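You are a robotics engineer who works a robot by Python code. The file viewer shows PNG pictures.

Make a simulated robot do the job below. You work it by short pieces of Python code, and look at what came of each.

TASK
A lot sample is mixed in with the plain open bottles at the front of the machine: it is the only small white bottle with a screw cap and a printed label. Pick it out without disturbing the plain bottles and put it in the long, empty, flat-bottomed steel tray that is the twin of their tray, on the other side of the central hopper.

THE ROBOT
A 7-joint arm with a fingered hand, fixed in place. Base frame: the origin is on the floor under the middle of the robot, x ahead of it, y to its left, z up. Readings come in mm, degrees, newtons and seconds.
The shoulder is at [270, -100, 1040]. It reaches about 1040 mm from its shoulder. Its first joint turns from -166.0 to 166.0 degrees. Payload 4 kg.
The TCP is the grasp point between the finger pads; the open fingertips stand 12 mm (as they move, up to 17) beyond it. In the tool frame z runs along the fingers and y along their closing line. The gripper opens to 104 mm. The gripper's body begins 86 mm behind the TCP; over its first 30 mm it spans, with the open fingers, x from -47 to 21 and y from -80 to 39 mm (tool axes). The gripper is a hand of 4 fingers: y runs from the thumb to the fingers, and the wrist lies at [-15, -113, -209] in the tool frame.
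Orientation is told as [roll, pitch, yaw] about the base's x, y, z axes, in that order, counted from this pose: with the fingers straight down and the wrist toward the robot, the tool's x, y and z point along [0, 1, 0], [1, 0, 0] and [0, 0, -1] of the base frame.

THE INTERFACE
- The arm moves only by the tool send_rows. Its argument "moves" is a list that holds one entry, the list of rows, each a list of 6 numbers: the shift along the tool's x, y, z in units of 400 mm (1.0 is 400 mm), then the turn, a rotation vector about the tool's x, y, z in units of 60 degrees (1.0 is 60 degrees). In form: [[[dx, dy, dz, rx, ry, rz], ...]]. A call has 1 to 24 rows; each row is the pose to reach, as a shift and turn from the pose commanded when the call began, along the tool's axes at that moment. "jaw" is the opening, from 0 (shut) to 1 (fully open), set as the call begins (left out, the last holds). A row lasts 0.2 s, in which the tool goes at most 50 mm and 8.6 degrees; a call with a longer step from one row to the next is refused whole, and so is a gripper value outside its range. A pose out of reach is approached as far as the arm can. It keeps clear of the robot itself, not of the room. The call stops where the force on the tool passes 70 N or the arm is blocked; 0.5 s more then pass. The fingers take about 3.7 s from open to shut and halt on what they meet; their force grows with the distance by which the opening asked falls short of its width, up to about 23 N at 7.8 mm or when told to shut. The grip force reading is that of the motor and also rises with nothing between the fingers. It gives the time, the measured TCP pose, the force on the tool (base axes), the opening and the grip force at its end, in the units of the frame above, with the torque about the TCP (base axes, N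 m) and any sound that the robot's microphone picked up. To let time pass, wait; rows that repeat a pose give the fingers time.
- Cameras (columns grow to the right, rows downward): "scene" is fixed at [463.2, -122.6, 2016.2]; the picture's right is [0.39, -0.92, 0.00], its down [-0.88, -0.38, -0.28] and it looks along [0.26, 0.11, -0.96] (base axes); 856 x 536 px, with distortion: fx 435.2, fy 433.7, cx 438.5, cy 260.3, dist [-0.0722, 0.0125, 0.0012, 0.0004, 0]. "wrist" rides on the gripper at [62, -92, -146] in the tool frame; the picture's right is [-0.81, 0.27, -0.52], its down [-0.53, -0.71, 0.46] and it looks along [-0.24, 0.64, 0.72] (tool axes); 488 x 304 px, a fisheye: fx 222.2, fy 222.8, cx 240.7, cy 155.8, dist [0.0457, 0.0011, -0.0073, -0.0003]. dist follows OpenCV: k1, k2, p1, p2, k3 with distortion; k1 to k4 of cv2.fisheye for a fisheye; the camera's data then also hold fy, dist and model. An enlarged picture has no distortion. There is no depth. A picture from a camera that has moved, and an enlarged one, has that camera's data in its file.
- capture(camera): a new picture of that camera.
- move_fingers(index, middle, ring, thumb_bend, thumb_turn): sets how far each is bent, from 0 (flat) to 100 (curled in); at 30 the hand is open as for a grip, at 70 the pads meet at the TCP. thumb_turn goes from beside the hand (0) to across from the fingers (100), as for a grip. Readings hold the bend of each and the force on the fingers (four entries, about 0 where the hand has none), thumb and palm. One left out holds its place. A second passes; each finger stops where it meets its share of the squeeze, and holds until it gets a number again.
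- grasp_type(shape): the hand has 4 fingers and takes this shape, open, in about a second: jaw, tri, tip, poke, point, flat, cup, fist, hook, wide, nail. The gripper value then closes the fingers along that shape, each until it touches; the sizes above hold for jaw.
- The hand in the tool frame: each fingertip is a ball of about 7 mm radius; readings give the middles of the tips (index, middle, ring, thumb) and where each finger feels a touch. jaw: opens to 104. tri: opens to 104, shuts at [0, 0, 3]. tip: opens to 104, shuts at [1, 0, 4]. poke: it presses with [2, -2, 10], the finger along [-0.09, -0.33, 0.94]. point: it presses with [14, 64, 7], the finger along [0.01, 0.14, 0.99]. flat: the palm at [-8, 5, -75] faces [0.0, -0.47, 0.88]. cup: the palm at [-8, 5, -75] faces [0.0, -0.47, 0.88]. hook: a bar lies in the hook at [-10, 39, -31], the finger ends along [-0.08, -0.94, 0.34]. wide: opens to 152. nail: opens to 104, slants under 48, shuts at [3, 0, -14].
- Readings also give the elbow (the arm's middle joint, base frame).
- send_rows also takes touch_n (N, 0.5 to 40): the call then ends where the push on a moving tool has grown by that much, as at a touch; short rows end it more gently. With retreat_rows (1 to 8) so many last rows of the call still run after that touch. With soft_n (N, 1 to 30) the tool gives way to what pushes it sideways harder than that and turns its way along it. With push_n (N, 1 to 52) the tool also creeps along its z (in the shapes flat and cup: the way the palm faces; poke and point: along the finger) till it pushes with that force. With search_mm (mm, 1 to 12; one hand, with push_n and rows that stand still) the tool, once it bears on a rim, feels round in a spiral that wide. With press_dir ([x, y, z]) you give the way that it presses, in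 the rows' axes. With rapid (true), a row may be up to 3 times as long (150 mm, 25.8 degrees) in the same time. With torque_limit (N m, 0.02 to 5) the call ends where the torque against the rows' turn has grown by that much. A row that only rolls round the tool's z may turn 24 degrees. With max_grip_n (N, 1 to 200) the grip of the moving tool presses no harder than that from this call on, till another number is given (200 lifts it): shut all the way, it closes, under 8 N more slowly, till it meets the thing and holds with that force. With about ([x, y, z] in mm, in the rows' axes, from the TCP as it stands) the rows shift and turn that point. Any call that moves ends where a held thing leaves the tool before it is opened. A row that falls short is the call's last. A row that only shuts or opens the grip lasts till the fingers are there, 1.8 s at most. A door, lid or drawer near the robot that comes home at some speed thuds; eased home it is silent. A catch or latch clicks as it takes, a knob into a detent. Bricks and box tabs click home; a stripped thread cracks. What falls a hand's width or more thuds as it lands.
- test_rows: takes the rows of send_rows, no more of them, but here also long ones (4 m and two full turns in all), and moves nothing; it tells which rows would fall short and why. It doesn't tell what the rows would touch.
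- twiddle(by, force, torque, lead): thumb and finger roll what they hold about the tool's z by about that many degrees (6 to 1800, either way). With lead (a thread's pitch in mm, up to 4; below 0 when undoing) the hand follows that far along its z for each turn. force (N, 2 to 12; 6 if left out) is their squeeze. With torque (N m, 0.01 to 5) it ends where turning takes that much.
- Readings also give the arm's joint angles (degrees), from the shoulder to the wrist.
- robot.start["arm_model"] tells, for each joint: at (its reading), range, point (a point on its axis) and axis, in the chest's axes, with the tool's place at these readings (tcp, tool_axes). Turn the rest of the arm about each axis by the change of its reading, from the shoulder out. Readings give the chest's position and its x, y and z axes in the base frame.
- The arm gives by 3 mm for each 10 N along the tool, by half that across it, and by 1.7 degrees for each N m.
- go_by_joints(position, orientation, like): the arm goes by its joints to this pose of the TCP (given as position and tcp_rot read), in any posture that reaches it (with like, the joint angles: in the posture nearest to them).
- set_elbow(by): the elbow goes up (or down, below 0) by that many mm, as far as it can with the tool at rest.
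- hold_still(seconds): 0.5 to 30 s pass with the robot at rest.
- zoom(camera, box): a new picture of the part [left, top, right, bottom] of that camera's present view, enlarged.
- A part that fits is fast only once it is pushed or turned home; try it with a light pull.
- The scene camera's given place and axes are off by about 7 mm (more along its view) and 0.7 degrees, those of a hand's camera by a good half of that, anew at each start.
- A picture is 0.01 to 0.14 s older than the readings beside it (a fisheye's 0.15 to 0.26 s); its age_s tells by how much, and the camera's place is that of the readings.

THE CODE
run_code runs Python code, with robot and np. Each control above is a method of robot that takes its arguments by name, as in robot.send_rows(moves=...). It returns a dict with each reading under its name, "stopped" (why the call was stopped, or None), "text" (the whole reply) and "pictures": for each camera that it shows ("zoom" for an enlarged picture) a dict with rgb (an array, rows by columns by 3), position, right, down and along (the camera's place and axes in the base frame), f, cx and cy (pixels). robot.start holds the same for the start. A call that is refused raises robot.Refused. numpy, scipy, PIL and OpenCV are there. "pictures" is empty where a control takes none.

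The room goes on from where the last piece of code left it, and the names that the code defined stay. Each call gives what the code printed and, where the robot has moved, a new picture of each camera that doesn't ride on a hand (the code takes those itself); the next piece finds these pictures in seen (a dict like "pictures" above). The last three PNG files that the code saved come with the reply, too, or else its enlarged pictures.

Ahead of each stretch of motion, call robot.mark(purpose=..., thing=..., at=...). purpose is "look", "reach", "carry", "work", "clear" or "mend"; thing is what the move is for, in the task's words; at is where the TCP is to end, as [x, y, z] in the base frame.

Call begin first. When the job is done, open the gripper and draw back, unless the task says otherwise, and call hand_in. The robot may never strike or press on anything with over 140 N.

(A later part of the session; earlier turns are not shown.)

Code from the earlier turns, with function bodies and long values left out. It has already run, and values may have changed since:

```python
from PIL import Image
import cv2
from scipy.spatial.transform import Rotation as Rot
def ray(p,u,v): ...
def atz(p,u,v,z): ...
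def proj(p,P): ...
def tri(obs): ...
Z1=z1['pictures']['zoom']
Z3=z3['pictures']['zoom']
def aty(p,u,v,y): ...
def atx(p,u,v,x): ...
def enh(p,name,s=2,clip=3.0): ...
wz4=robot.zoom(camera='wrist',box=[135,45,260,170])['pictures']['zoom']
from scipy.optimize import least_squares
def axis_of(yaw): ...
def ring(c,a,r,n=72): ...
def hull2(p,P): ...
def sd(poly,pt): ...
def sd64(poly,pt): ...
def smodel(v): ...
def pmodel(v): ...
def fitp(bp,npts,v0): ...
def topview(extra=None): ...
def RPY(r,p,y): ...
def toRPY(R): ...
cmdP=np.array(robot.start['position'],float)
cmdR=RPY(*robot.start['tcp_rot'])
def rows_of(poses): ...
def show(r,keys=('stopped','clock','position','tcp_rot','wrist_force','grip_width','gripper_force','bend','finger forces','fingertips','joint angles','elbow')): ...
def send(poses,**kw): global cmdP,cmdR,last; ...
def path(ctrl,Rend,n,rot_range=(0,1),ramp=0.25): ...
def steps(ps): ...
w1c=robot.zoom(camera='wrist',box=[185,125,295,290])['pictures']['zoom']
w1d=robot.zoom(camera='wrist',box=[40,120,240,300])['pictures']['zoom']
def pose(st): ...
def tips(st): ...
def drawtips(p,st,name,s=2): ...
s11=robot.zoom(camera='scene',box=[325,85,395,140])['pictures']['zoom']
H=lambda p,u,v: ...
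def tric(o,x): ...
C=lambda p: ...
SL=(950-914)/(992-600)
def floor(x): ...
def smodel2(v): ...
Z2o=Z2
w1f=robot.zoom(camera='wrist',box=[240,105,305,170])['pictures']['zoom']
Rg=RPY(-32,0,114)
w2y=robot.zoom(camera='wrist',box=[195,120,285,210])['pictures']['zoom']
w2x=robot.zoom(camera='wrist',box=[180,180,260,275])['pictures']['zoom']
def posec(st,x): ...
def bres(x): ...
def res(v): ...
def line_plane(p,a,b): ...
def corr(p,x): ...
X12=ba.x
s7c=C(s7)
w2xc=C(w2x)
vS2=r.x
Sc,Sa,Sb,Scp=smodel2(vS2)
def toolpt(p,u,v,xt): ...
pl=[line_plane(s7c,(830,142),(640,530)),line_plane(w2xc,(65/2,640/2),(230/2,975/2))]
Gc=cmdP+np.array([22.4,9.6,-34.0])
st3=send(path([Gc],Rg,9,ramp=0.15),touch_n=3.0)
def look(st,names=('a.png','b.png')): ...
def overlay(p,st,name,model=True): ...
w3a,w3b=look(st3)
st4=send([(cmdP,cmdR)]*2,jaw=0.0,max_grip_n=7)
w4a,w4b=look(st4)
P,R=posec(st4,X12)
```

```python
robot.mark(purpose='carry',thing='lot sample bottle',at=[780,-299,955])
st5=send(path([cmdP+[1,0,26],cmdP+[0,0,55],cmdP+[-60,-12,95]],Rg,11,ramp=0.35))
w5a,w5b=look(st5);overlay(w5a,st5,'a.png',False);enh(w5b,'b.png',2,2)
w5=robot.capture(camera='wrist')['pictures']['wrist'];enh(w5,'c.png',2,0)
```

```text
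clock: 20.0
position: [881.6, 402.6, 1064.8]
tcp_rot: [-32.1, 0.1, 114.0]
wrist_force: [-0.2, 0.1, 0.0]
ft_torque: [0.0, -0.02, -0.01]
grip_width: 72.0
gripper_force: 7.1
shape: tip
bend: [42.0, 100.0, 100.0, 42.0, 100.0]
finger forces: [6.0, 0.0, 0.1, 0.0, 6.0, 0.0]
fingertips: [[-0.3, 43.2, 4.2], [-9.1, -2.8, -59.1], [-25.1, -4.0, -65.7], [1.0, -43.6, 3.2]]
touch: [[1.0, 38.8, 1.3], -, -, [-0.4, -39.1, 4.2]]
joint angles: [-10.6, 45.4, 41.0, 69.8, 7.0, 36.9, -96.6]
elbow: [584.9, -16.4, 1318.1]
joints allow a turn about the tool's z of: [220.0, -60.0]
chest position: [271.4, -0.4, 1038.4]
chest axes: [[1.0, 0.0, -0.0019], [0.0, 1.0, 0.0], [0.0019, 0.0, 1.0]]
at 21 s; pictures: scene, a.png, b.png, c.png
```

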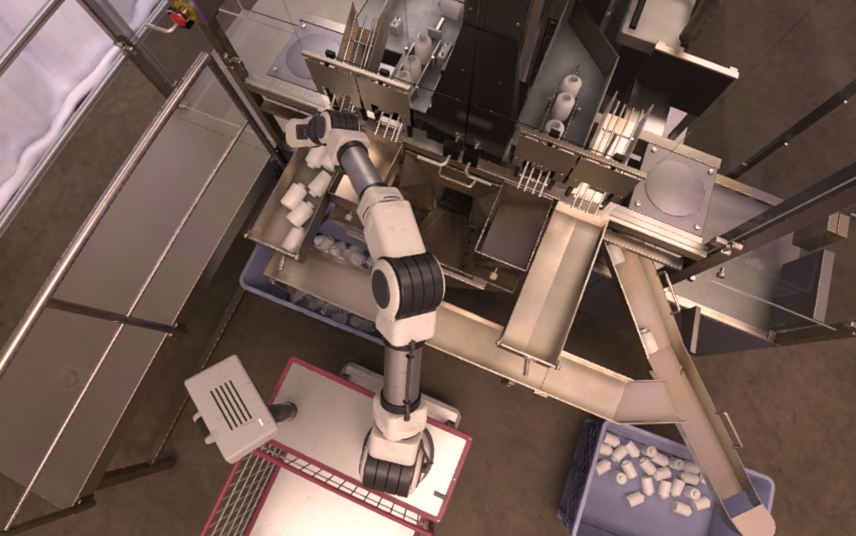

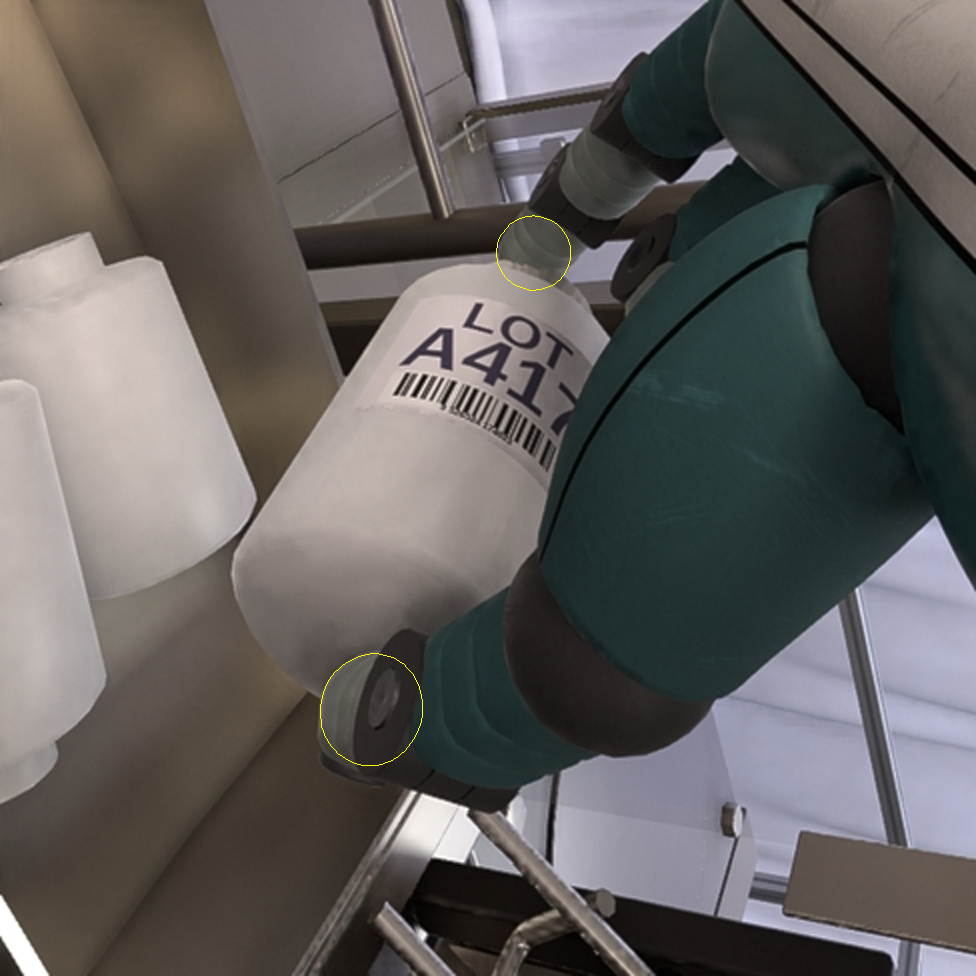

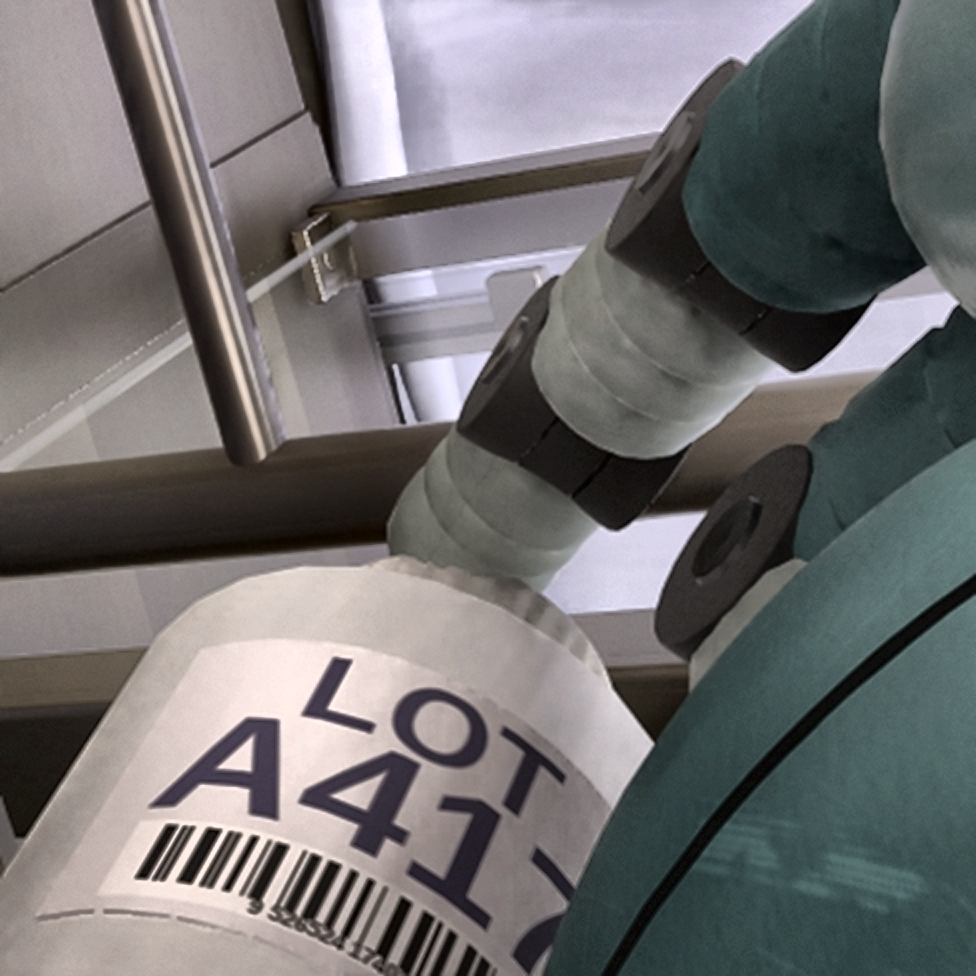

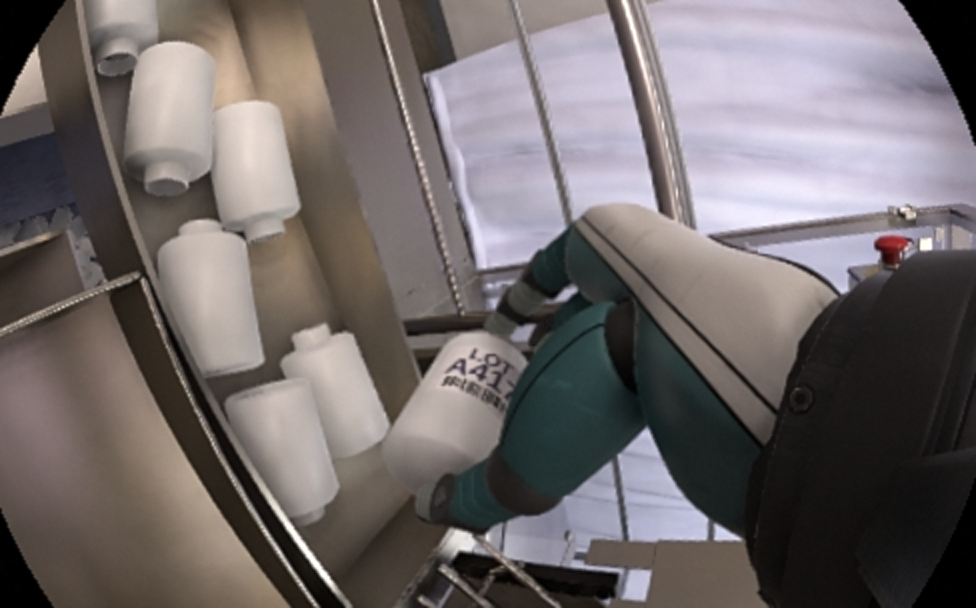

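```python
P4,R4=posec(st4,X12);P5,R5=posec(st5,X12)
w5ac=C(w5a);w5bc=C(w5b)
ab=[(232,570),(240,543),(290,464),(345,377),(400,295),(240,615),(270,660),(310,692)]
bb=[(155,641),(100,725),(30,835),(640,720)]
bc=[(390,559),(440,563),(490,577),(540,598),(580,635),(603,668)]
v0=vS2.copy();v0[:3]=P5+R5@(R4.T@(Sc+[0,-1,0]-P4))
def res5(u):
    v=np.r_[u,vS2[5:]];c,a,b,cp=smodel2(v);f=lambda q:(np.array(q,float)-.5)/2
    return [sd64(hull2(w5ac,b),f(q)) for q in ab]+[.5*sd64(hull2(w5bc,b),f(q)) for q in bb]+[.5*sd64(hull2(w5bc,cp),f(q)) for q in bc]+list((u-v0[:5])/[2,2,2,.04,.04])
r5=least_squares(res5,v0[:5],x_scale=[1,1,1,.02,.02]);print(r5.x-v0[:5],np.degrees(r5.x[3:]),r5.fun)
c,a,_,_=smodel2(np.r_[r5.x,vS2[5:]]);ct=R5.T@(c-P5);at=R5.T@a;print(ct,at*100)
mid_t=ct+30*at
aw=np.array([1,-0.021,SL]);aw/=np.linalg.norm(aw)
def align(Rb):
    a0=Rb@at;ax=np.cross(a0,aw);return Rot.from_rotvec(ax/np.linalg.norm(ax)*np.arccos(a0@aw)).as_matrix()@Rb
Rp=align(RPY(-5,0,0))
mid_w=np.array([785,-298.2,floor(785)+22.5]);Pp=mid_w-Rp@mid_t
print('place',Pp,toRPY(Rp),'tips',Pp+np.array(st5['fingertips'])@Rp.T,'cam',Pp+Rp@[62,-92,-146])
pl=[line_plane(C(wz4),(737/2,280/2),(408/2,718/2)),line_plane(C(Z3),(463,112),(338,425))]
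for x in (700,785,900):
    A=np.array([n[1:] for n,_ in pl]);b=np.array([c-n[0]*x for n,c in pl]);print('crease',x,np.linalg.solve(A,b),floor(x))
End=Pp+[0,0,18]
ps=path([[800,280,1110],[785,-310,1170],End+[0,0,110],End],Rp,24,rot_range=(0,0.85),ramp=0.22)
print(steps(ps));print(np.array([p for p,_ in ps]));print(robot.test_rows(moves=[rows_of(ps)])['text'])
```

```text
[-1.6 -0.8  1.   0.  -0. ] [99.8 -3.7] [ 0.3  0.4 -0.2 -1.1 -0.8 -1.  -0.3  0.8 -0.1  0.2  0.6 -1.1 -0.3  0.8
  1.1 -0.1 -0.1 -0.4 -0.8 -0.4  0.5  0.3 -0.2]
[  6.3 -36.9  -1.2] [-17.2  96.8  18.2]
place [ 791.5 -297.6  959.7] [ -7.5 -14.6  10. ] tips [[ 833.9 -291.   966.6]
 [ 774.2 -302.  1016.8]
 [ 773.5 -317.4 1024.9]
 [ 750.7 -304.3  945.5]] cam [ 655.9 -239.9 1068.7]
crease 700 [-295.8  921. ] 923.1836734693877
crease 785 [-297.7  927.2] 930.9897959183673
crease 900 [-300.2  935.5] 941.5510204081633
(np.float64(42.543033057874965), np.float64(6.507470975925467))
[[ 880.5  398.9 1064.8]
 [ 874.8  388.7 1068.1]
 [ 866.9  370.9 1073.1]
 [ 857.9  344.9 1079.1]
 [ 848.5  310.5 1085.9]
 [ 839.5  269.5 1092.8]
 [ 832.   228.1 1098.8]
 [ 825.5  186.3 1104. ]
 [ 819.9  144.4 1108.5]
 [ 814.9  102.3 1112.2]
 [ 810.4   60.1 1115.1]
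 [ 806.5   17.8 1117.1]
 [ 803.   -24.6 1118.1]
 [ 799.9  -67.  1117.9]
 [ 797.2 -109.4 1116.1]
 [ 794.9 -151.7 1112.1]
 [ 793.  -193.6 1105.1]
 [ 791.6 -234.3 1092.8]
 [ 790.9 -270.6 1071.1]
 [ 791.  -290.8 1041.4]
 [ 791.3 -296.7 1013.9]
 [ 791.5 -297.6  993.8]
 [ 791.5 -297.6  981.7]
 [ 791.5 -297.6  977.7]]
every row is in reach
fingertips at the last pose, as now bent (base frame): [[833.0, -291.0, 987.0], [774.0, -302.0, 1037.0], [772.0, -317.0, 1045.0], [749.0, -304.0, 966.0]]
at 23 s; pictures: scene
```

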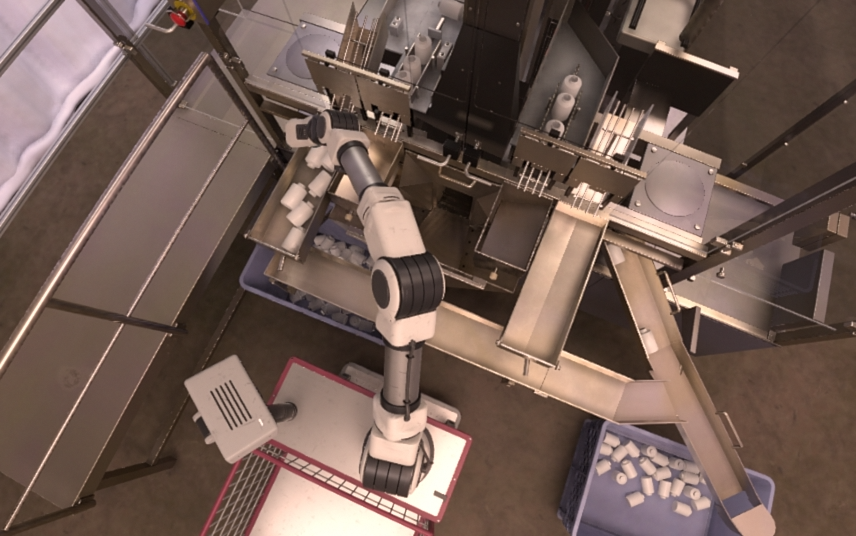

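```python
End=Pp+[0,0,12]
ps=path([[800,280,1110],[785,-310,1170],End+[0,0,110],End],Rp,24,rot_range=(0,0.85),ramp=0.25)
robot.mark(purpose='carry',thing='lot sample bottle',at=[float(k) for k in Pp-[0,0,3]])
st6=send(ps)
w6a,w6b=look(st6);overlay(w6a,st6,'a.png',False)
w6=robot.capture(camera='wrist')['pictures']['wrist'];enh(w6,'b.png',2,0)
Z1b=robot.zoom(camera='scene',box=[230,100,390,270])['pictures']['zoom'];enh(Z1b,'c.png',1,0)
```

```text
clock: 28.7
position: [791.8, -298.7, 973.8]
tcp_rot: [-7.6, -14.7, 10.0]
wrist_force: [0.4, 0.0, 0.1]
ft_torque: [0.01, -0.02, -0.01]
grip_width: 72.0
gripper_force: 7.2
shape: tip
bend: [42.0, 100.0, 100.0, 42.0, 100.0]
finger forces: [6.0, 0.0, 0.0, 0.1, 6.0, 0.0]
fingertips: [[-0.3, 43.2, 4.2], [-9.1, -2.8, -59.1], [-25.1, -4.0, -65.7], [-0.7, -43.5, 2.8]]
touch: [[0.4, 39.5, 1.6], -, -, [-1.5, -39.5, 4.4]]
joint angles: [87.8, 39.3, 73.2, 127.4, 43.2, -12.1, -93.5]
elbow: [320.2, -377.8, 1361.4]
joints allow a turn about the tool's z of: [360.0, -200.0]
chest position: [271.9, -2.5, 1039.1]
chest axes: [[1.0, 0.0, -0.0016], [0.0, 1.0, 0.0017], [0.0016, -0.0017, 1.0]]
at 29 s; pictures: scene, a.png, b.png, c.png
```

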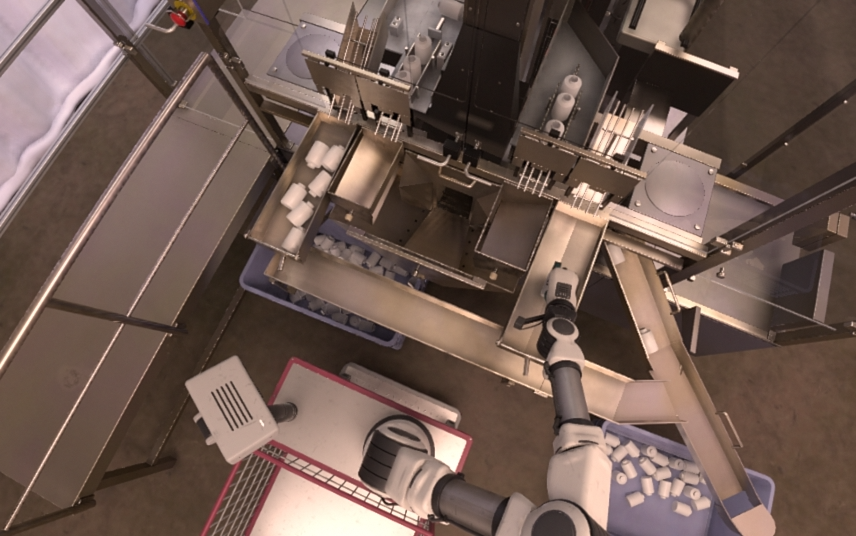

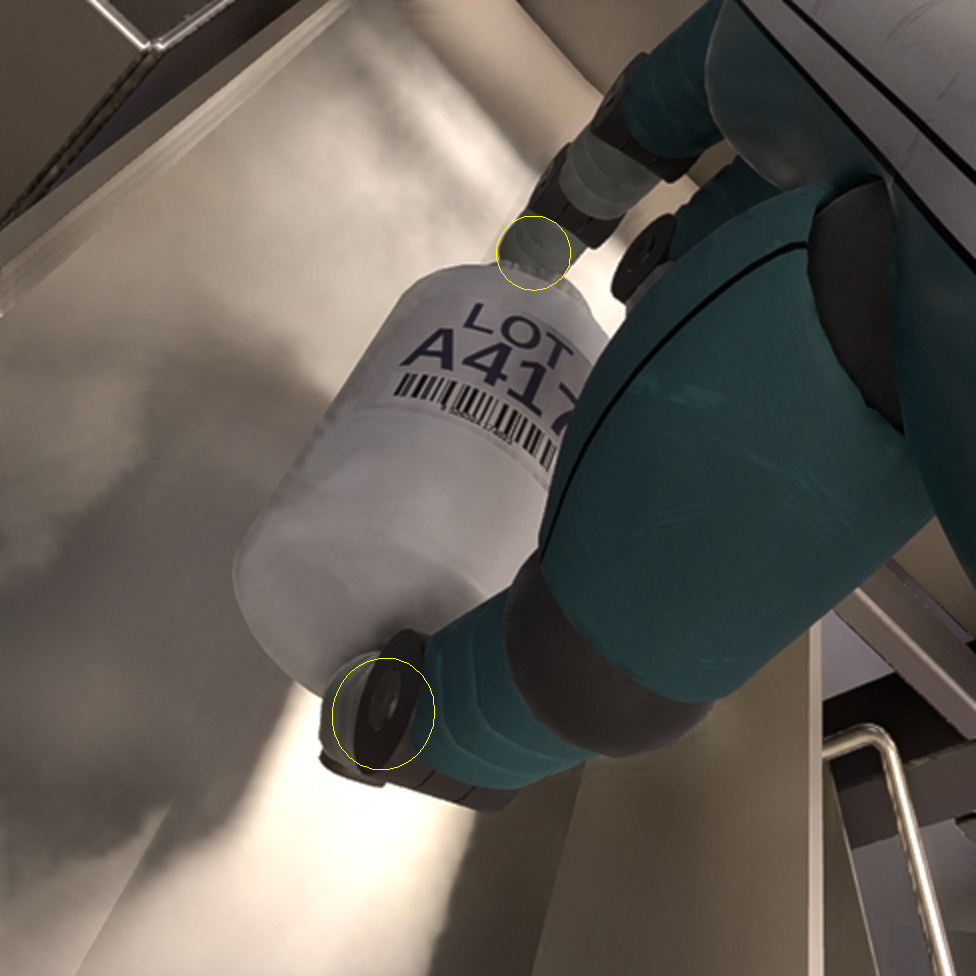

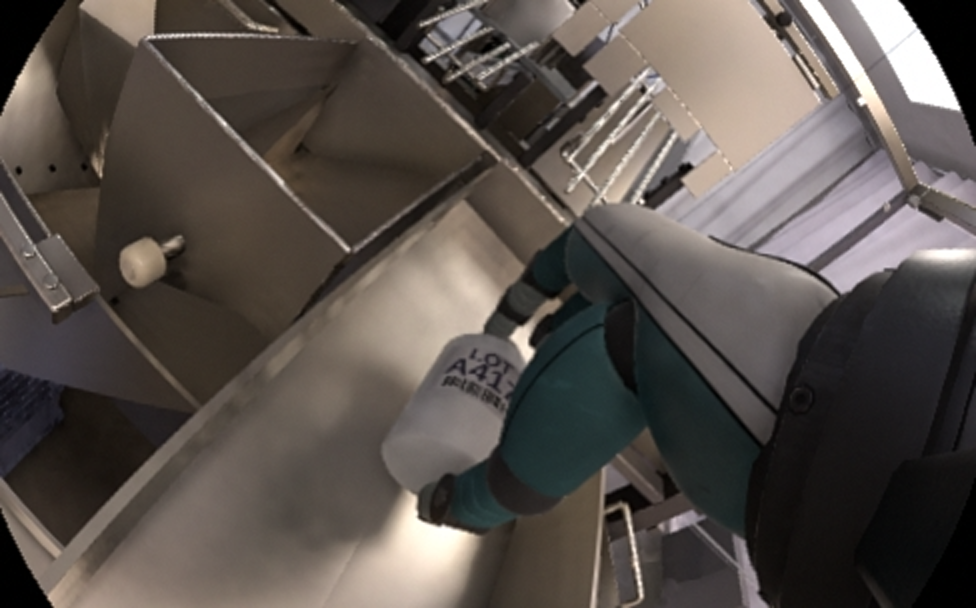

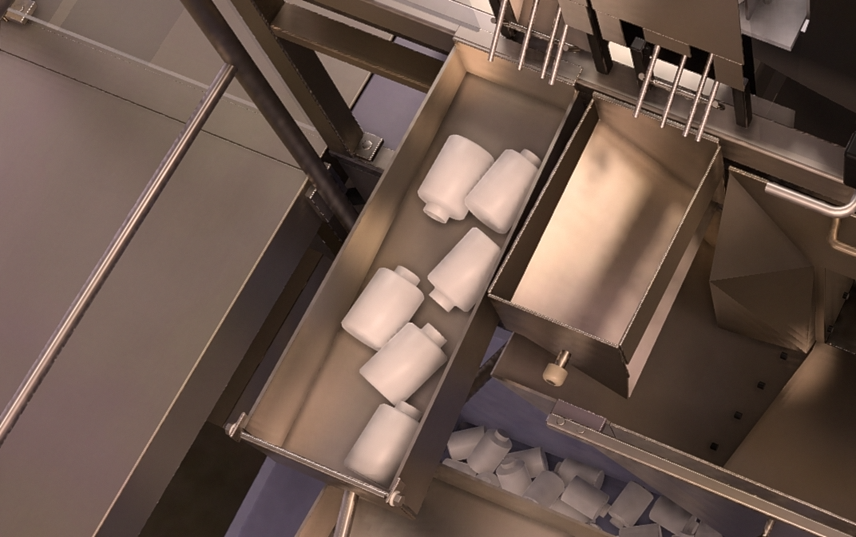

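```python
pl=[line_plane(C(wz4),(737/2,280/2),(408/2,718/2)),line_plane(C(Z3),(463,112),(338,425)),line_plane(C(w6a),(168/2,805/2),(77/2,974/2))]
for x in (700,785):
    A=np.array([n[1:] for n,_ in pl]);b=np.array([c-n[0]*x for n,c in pl]);print('crease',x,np.linalg.lstsq(A,b,rcond=None)[0])
dz=np.cumsum([3,4,3,2,2,1.5,1.5,1.5,1.5,1.5,1.5,1.5,1.5])
st7=send([(cmdP-[0,0,d],cmdR) for d in dz],touch_n=1.5)
w7a,w7b=look(st7);overlay(w7a,st7,'a.png',False)
P,R=pose(st7);print(P+R@ct,P+R@(ct+75*at))
```

```text
crease 700 [-295.8  928.7]
crease 785 [-297.7  929.8]
clock: 33.5
position: [789.7, -298.2, 958.5]
tcp_rot: [-7.6, -14.6, 10.0]
wrist_force: [0.9, -0.1, 0.4]
ft_torque: [-0.05, -0.01, -0.01]
grip_width: 71.5
gripper_force: 7.3
shape: tip
bend: [42.0, 100.0, 100.0, 42.0, 100.0]
finger forces: [6.0, 0.1, 0.0, 0.0, 6.1, 0.0]
fingertips: [[-0.3, 43.2, 4.2], [-9.1, -2.8, -59.1], [-25.1, -4.0, -65.7], [-0.7, -43.5, 2.8]]
touch: [[1.0, 38.5, 1.9], -, -, [-1.2, -39.1, 4.3]]
joint angles: [87.0, 42.0, 72.7, 128.0, 41.2, -14.5, -93.3]
elbow: [323.1, -389.8, 1347.9]
joints allow a turn about the tool's z of: [360.0, -200.0]
chest position: [271.9, -2.5, 1039.1]
chest axes: [[1.0, 0.0, -0.0015], [0.0, 1.0, 0.0018], [0.0015, -0.0018, 1.0]]
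stopped in row 8: the force on the tool changed by as much as was asked; the commanded pose now lies on the row's line, as far along as the tool got
[ 753.3 -298.1  949.6] [ 828.  -299.7  956.4]
at 34 s; pictures: scene, a.png
```

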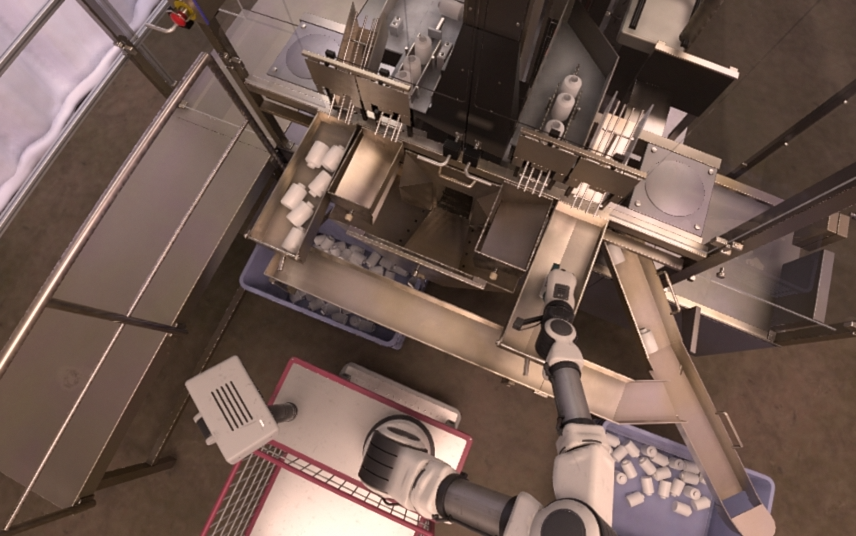

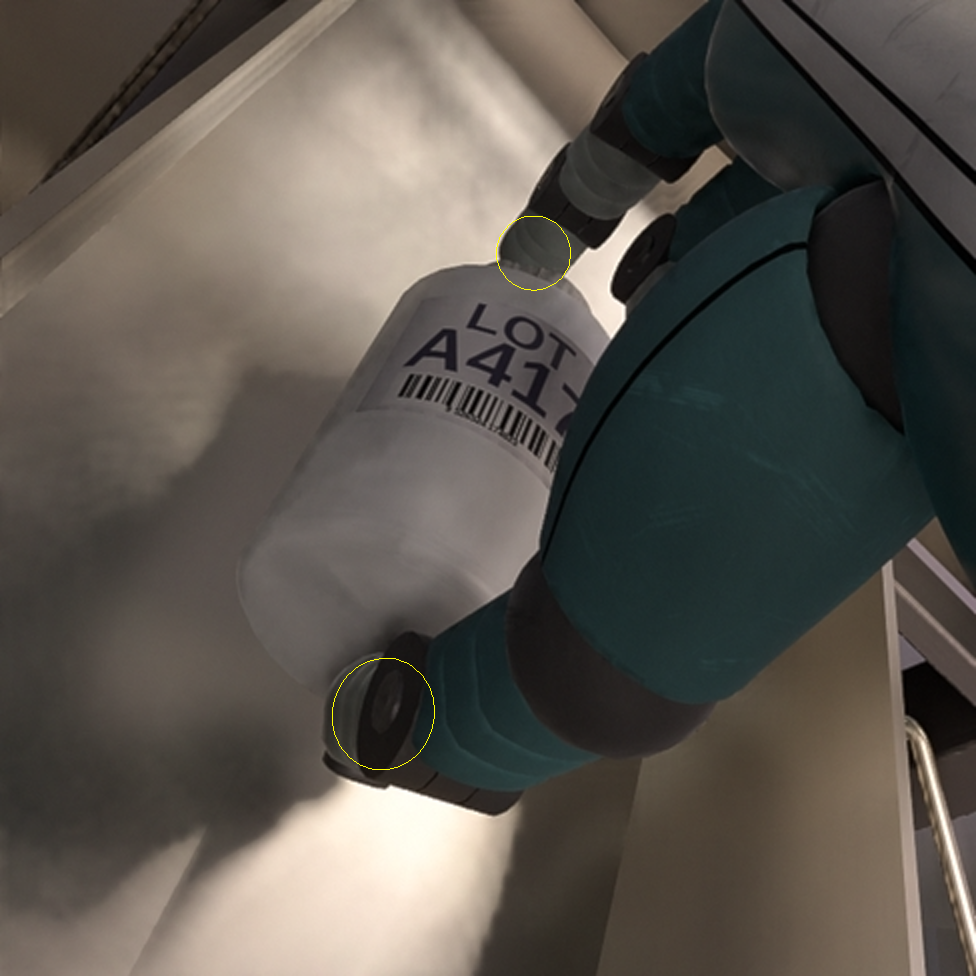

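```python
Out=cmdP+np.array([-110,-10,175.])
robot.mark(purpose='clear',thing='lot sample bottle',at=[float(k) for k in Out])
st8=send([(cmdP,cmdR)],jaw=0.9)
w8a,_=look(st8);enh(w8a,'a.png',2,0)
if st8['grip_width']>86 and max(st8['finger forces'])<1:
    st9=send(path([cmdP+[-5,0,50],cmdP+[-20,0,120],Out],cmdR,10,ramp=0.35))
    f1=robot.zoom(camera='scene',box=[460,180,660,390])['pictures']['zoom'];enh(f1,'b.png',1,0)
    w9=robot.capture(camera='wrist')['pictures']['wrist'];enh(w9,'c.png',2,0)
```

```text
clock: 35.0
position: [789.2, -297.7, 958.6]
tcp_rot: [-7.6, -14.7, 10.0]
wrist_force: [-0.1, 0.1, -0.7]
mean force: [-0.1, -0.19, 0.22]
ft_torque: [0.01, -0.02, 0.02]
grip_width: 95.6
gripper_force: 0.1
shape: tip
bend: [33.0, 93.0, 95.0, 33.0, 98.0]
finger forces: [0.0, 0.1, 0.1, 0.0, 0.1, 0.0]
fingertips: [[0.0, 53.4, 3.3], [-8.4, -3.4, -48.7], [-24.4, -6.5, -55.6], [0.2, -54.9, 3.2]]
joint angles: [87.1, 42.0, 72.9, 128.1, 41.1, -14.6, -93.3]
elbow: [320.7, -390.7, 1347.0]
joints allow a turn about the tool's z of: [360.0, -200.0]
chest position: [271.9, -2.5, 1039.1]
chest axes: [[1.0, 0.0, -0.0016], [0.0, 1.0, 0.0018], [0.0016, -0.0018, 1.0]]
clock: 37.4
position: [680.6, -307.8, 1133.1]
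tcp_rot: [-7.6, -14.7, 10.0]
wrist_force: [-0.2, 0.7, -0.1]
ft_torque: [0.02, -0.01, -0.01]
grip_width: 95.6
gripper_force: 0.0
shape: tip
bend: [33.0, 93.0, 95.0, 33.0, 98.0]
finger forces: [0.0, 0.0, 0.1, 0.1, 0.0, 0.1]
fingertips: [[0.0, 53.4, 3.3], [-9.3, -4.4, -46.1], [-24.4, -6.5, -55.6], [0.2, -54.9, 3.2]]
joint angles: [148.9, 18.0, 119.0, 127.7, 38.3, 21.4, -77.7]
elbow: [195.3, -188.0, 1451.1]
joints allow a turn about the tool's z of: [20.0, -190.0]
chest position: [271.7, -2.0, 1039.2]
chest axes: [[1.0, 0.0001, -0.0013], [-0.0001, 1.0, 0.0013], [0.0013, -0.0013, 1.0]]
at 37 s; pictures: scene, a.png, b.png, c.png
```

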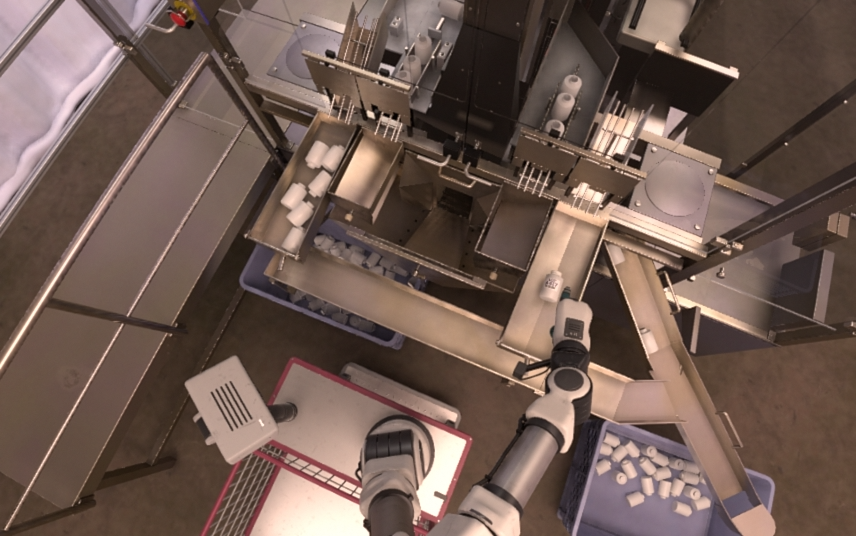

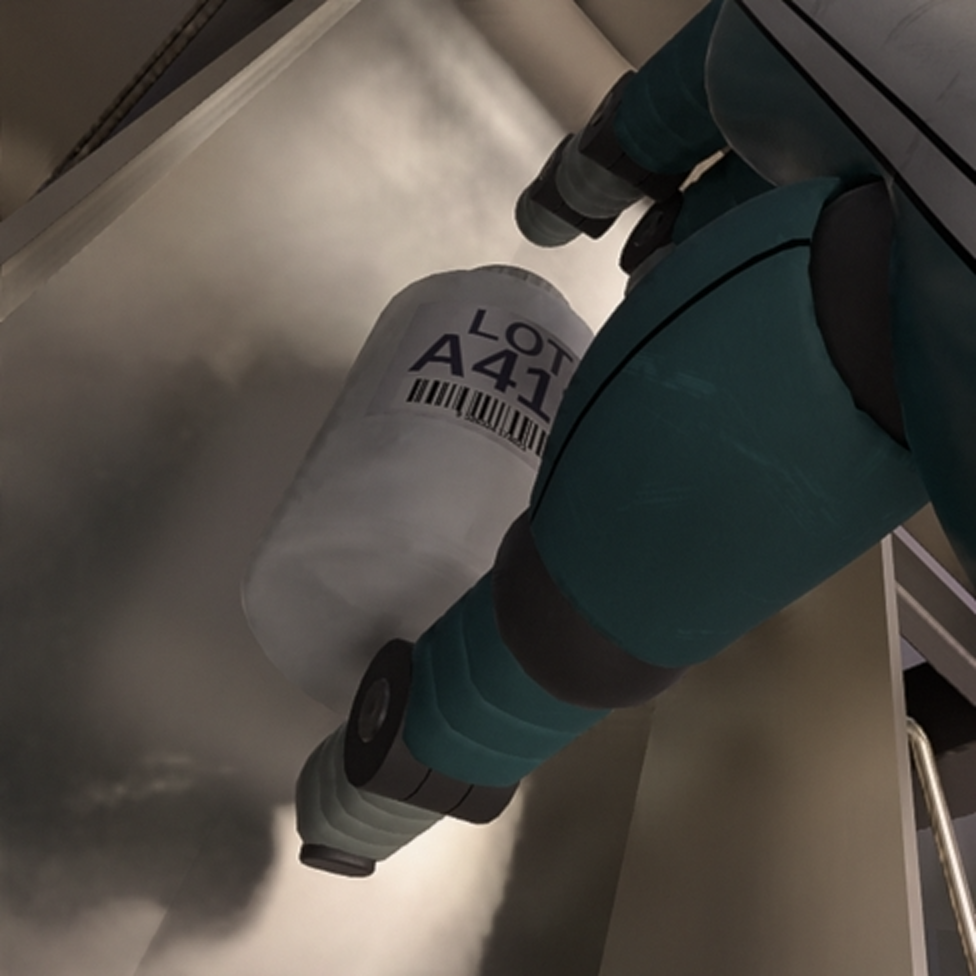

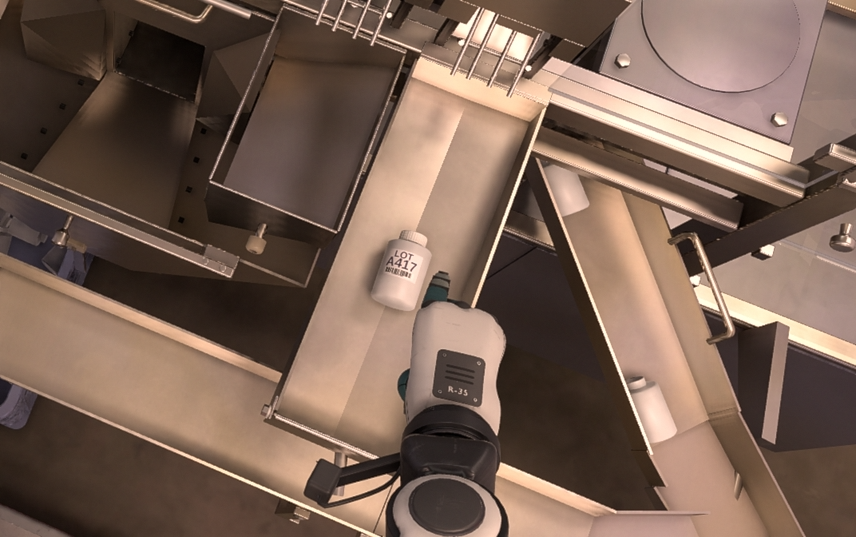

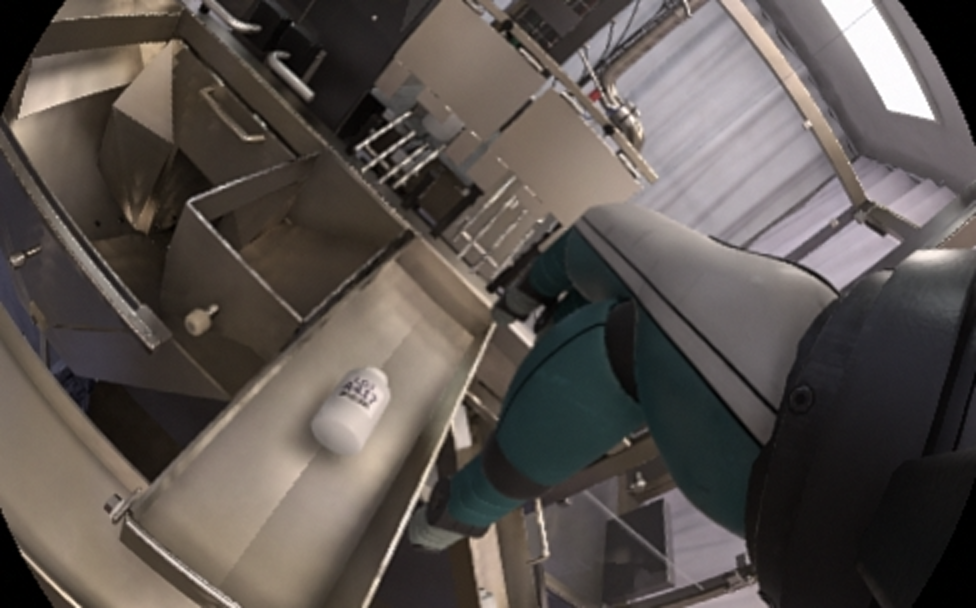

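```python
f2=robot.zoom(camera='scene',box=[460,180,660,390])['pictures']['zoom']
Z2b=robot.zoom(camera='scene',box=[290,115,360,185])['pictures']['zoom']
Z1c=robot.zoom(camera='scene',box=[230,100,390,270])['pictures']['zoom']
df=lambda a,b:np.clip(np.abs(a['rgb'].astype(int)-b['rgb'].astype(int))*3,0,255).astype(np.uint8)
Image.fromarray(df(f1,f2)).save('a.png');Image.fromarray(df(Z2o,Z2b)).save('b.png');Image.fromarray(df(Z1,Z1c)).save('c.png')
```

```text
at 37 s; pictures: a.png, b.png, c.png
```

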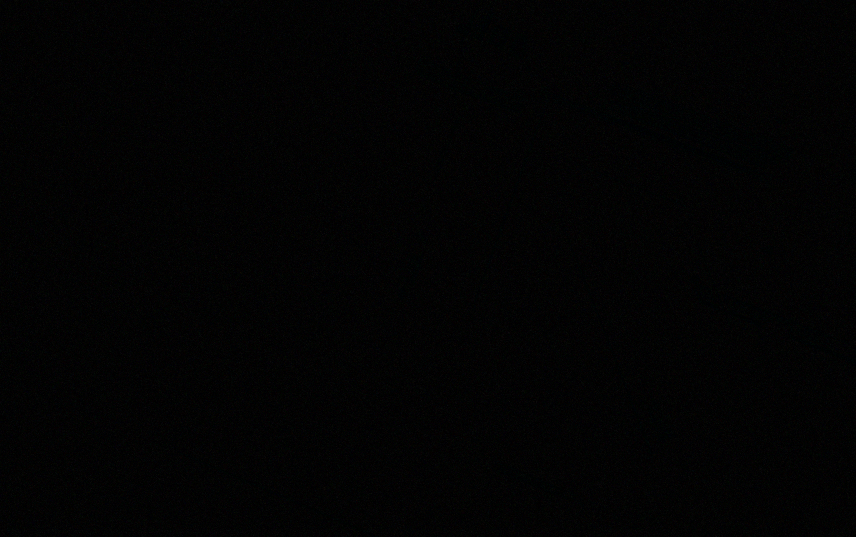

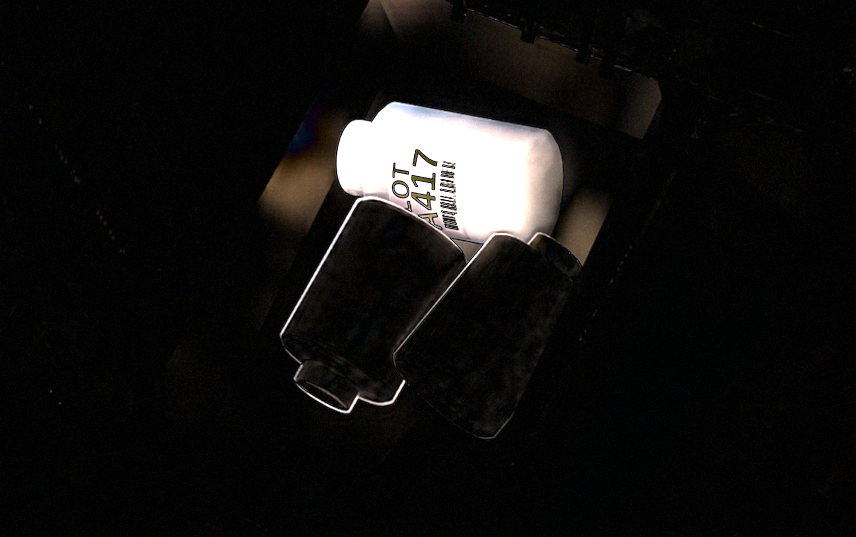

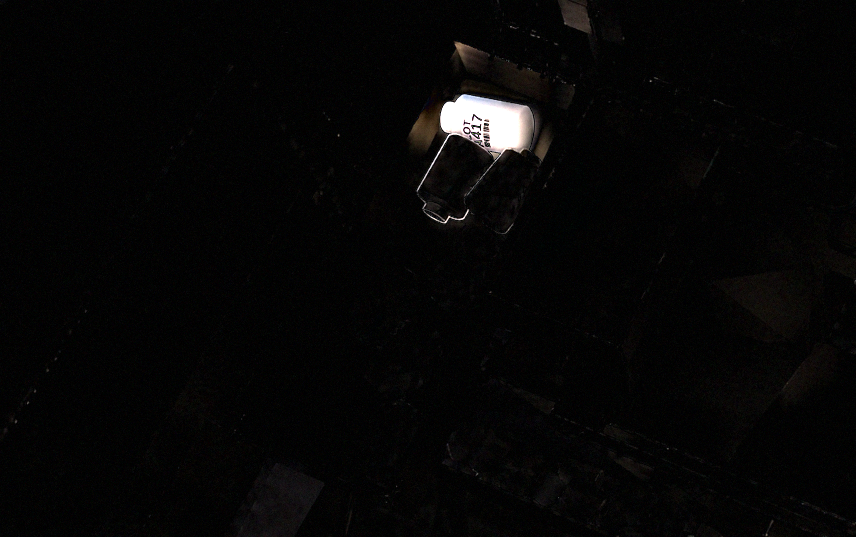

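Request:
hand_in()

```text
Handed in.
```

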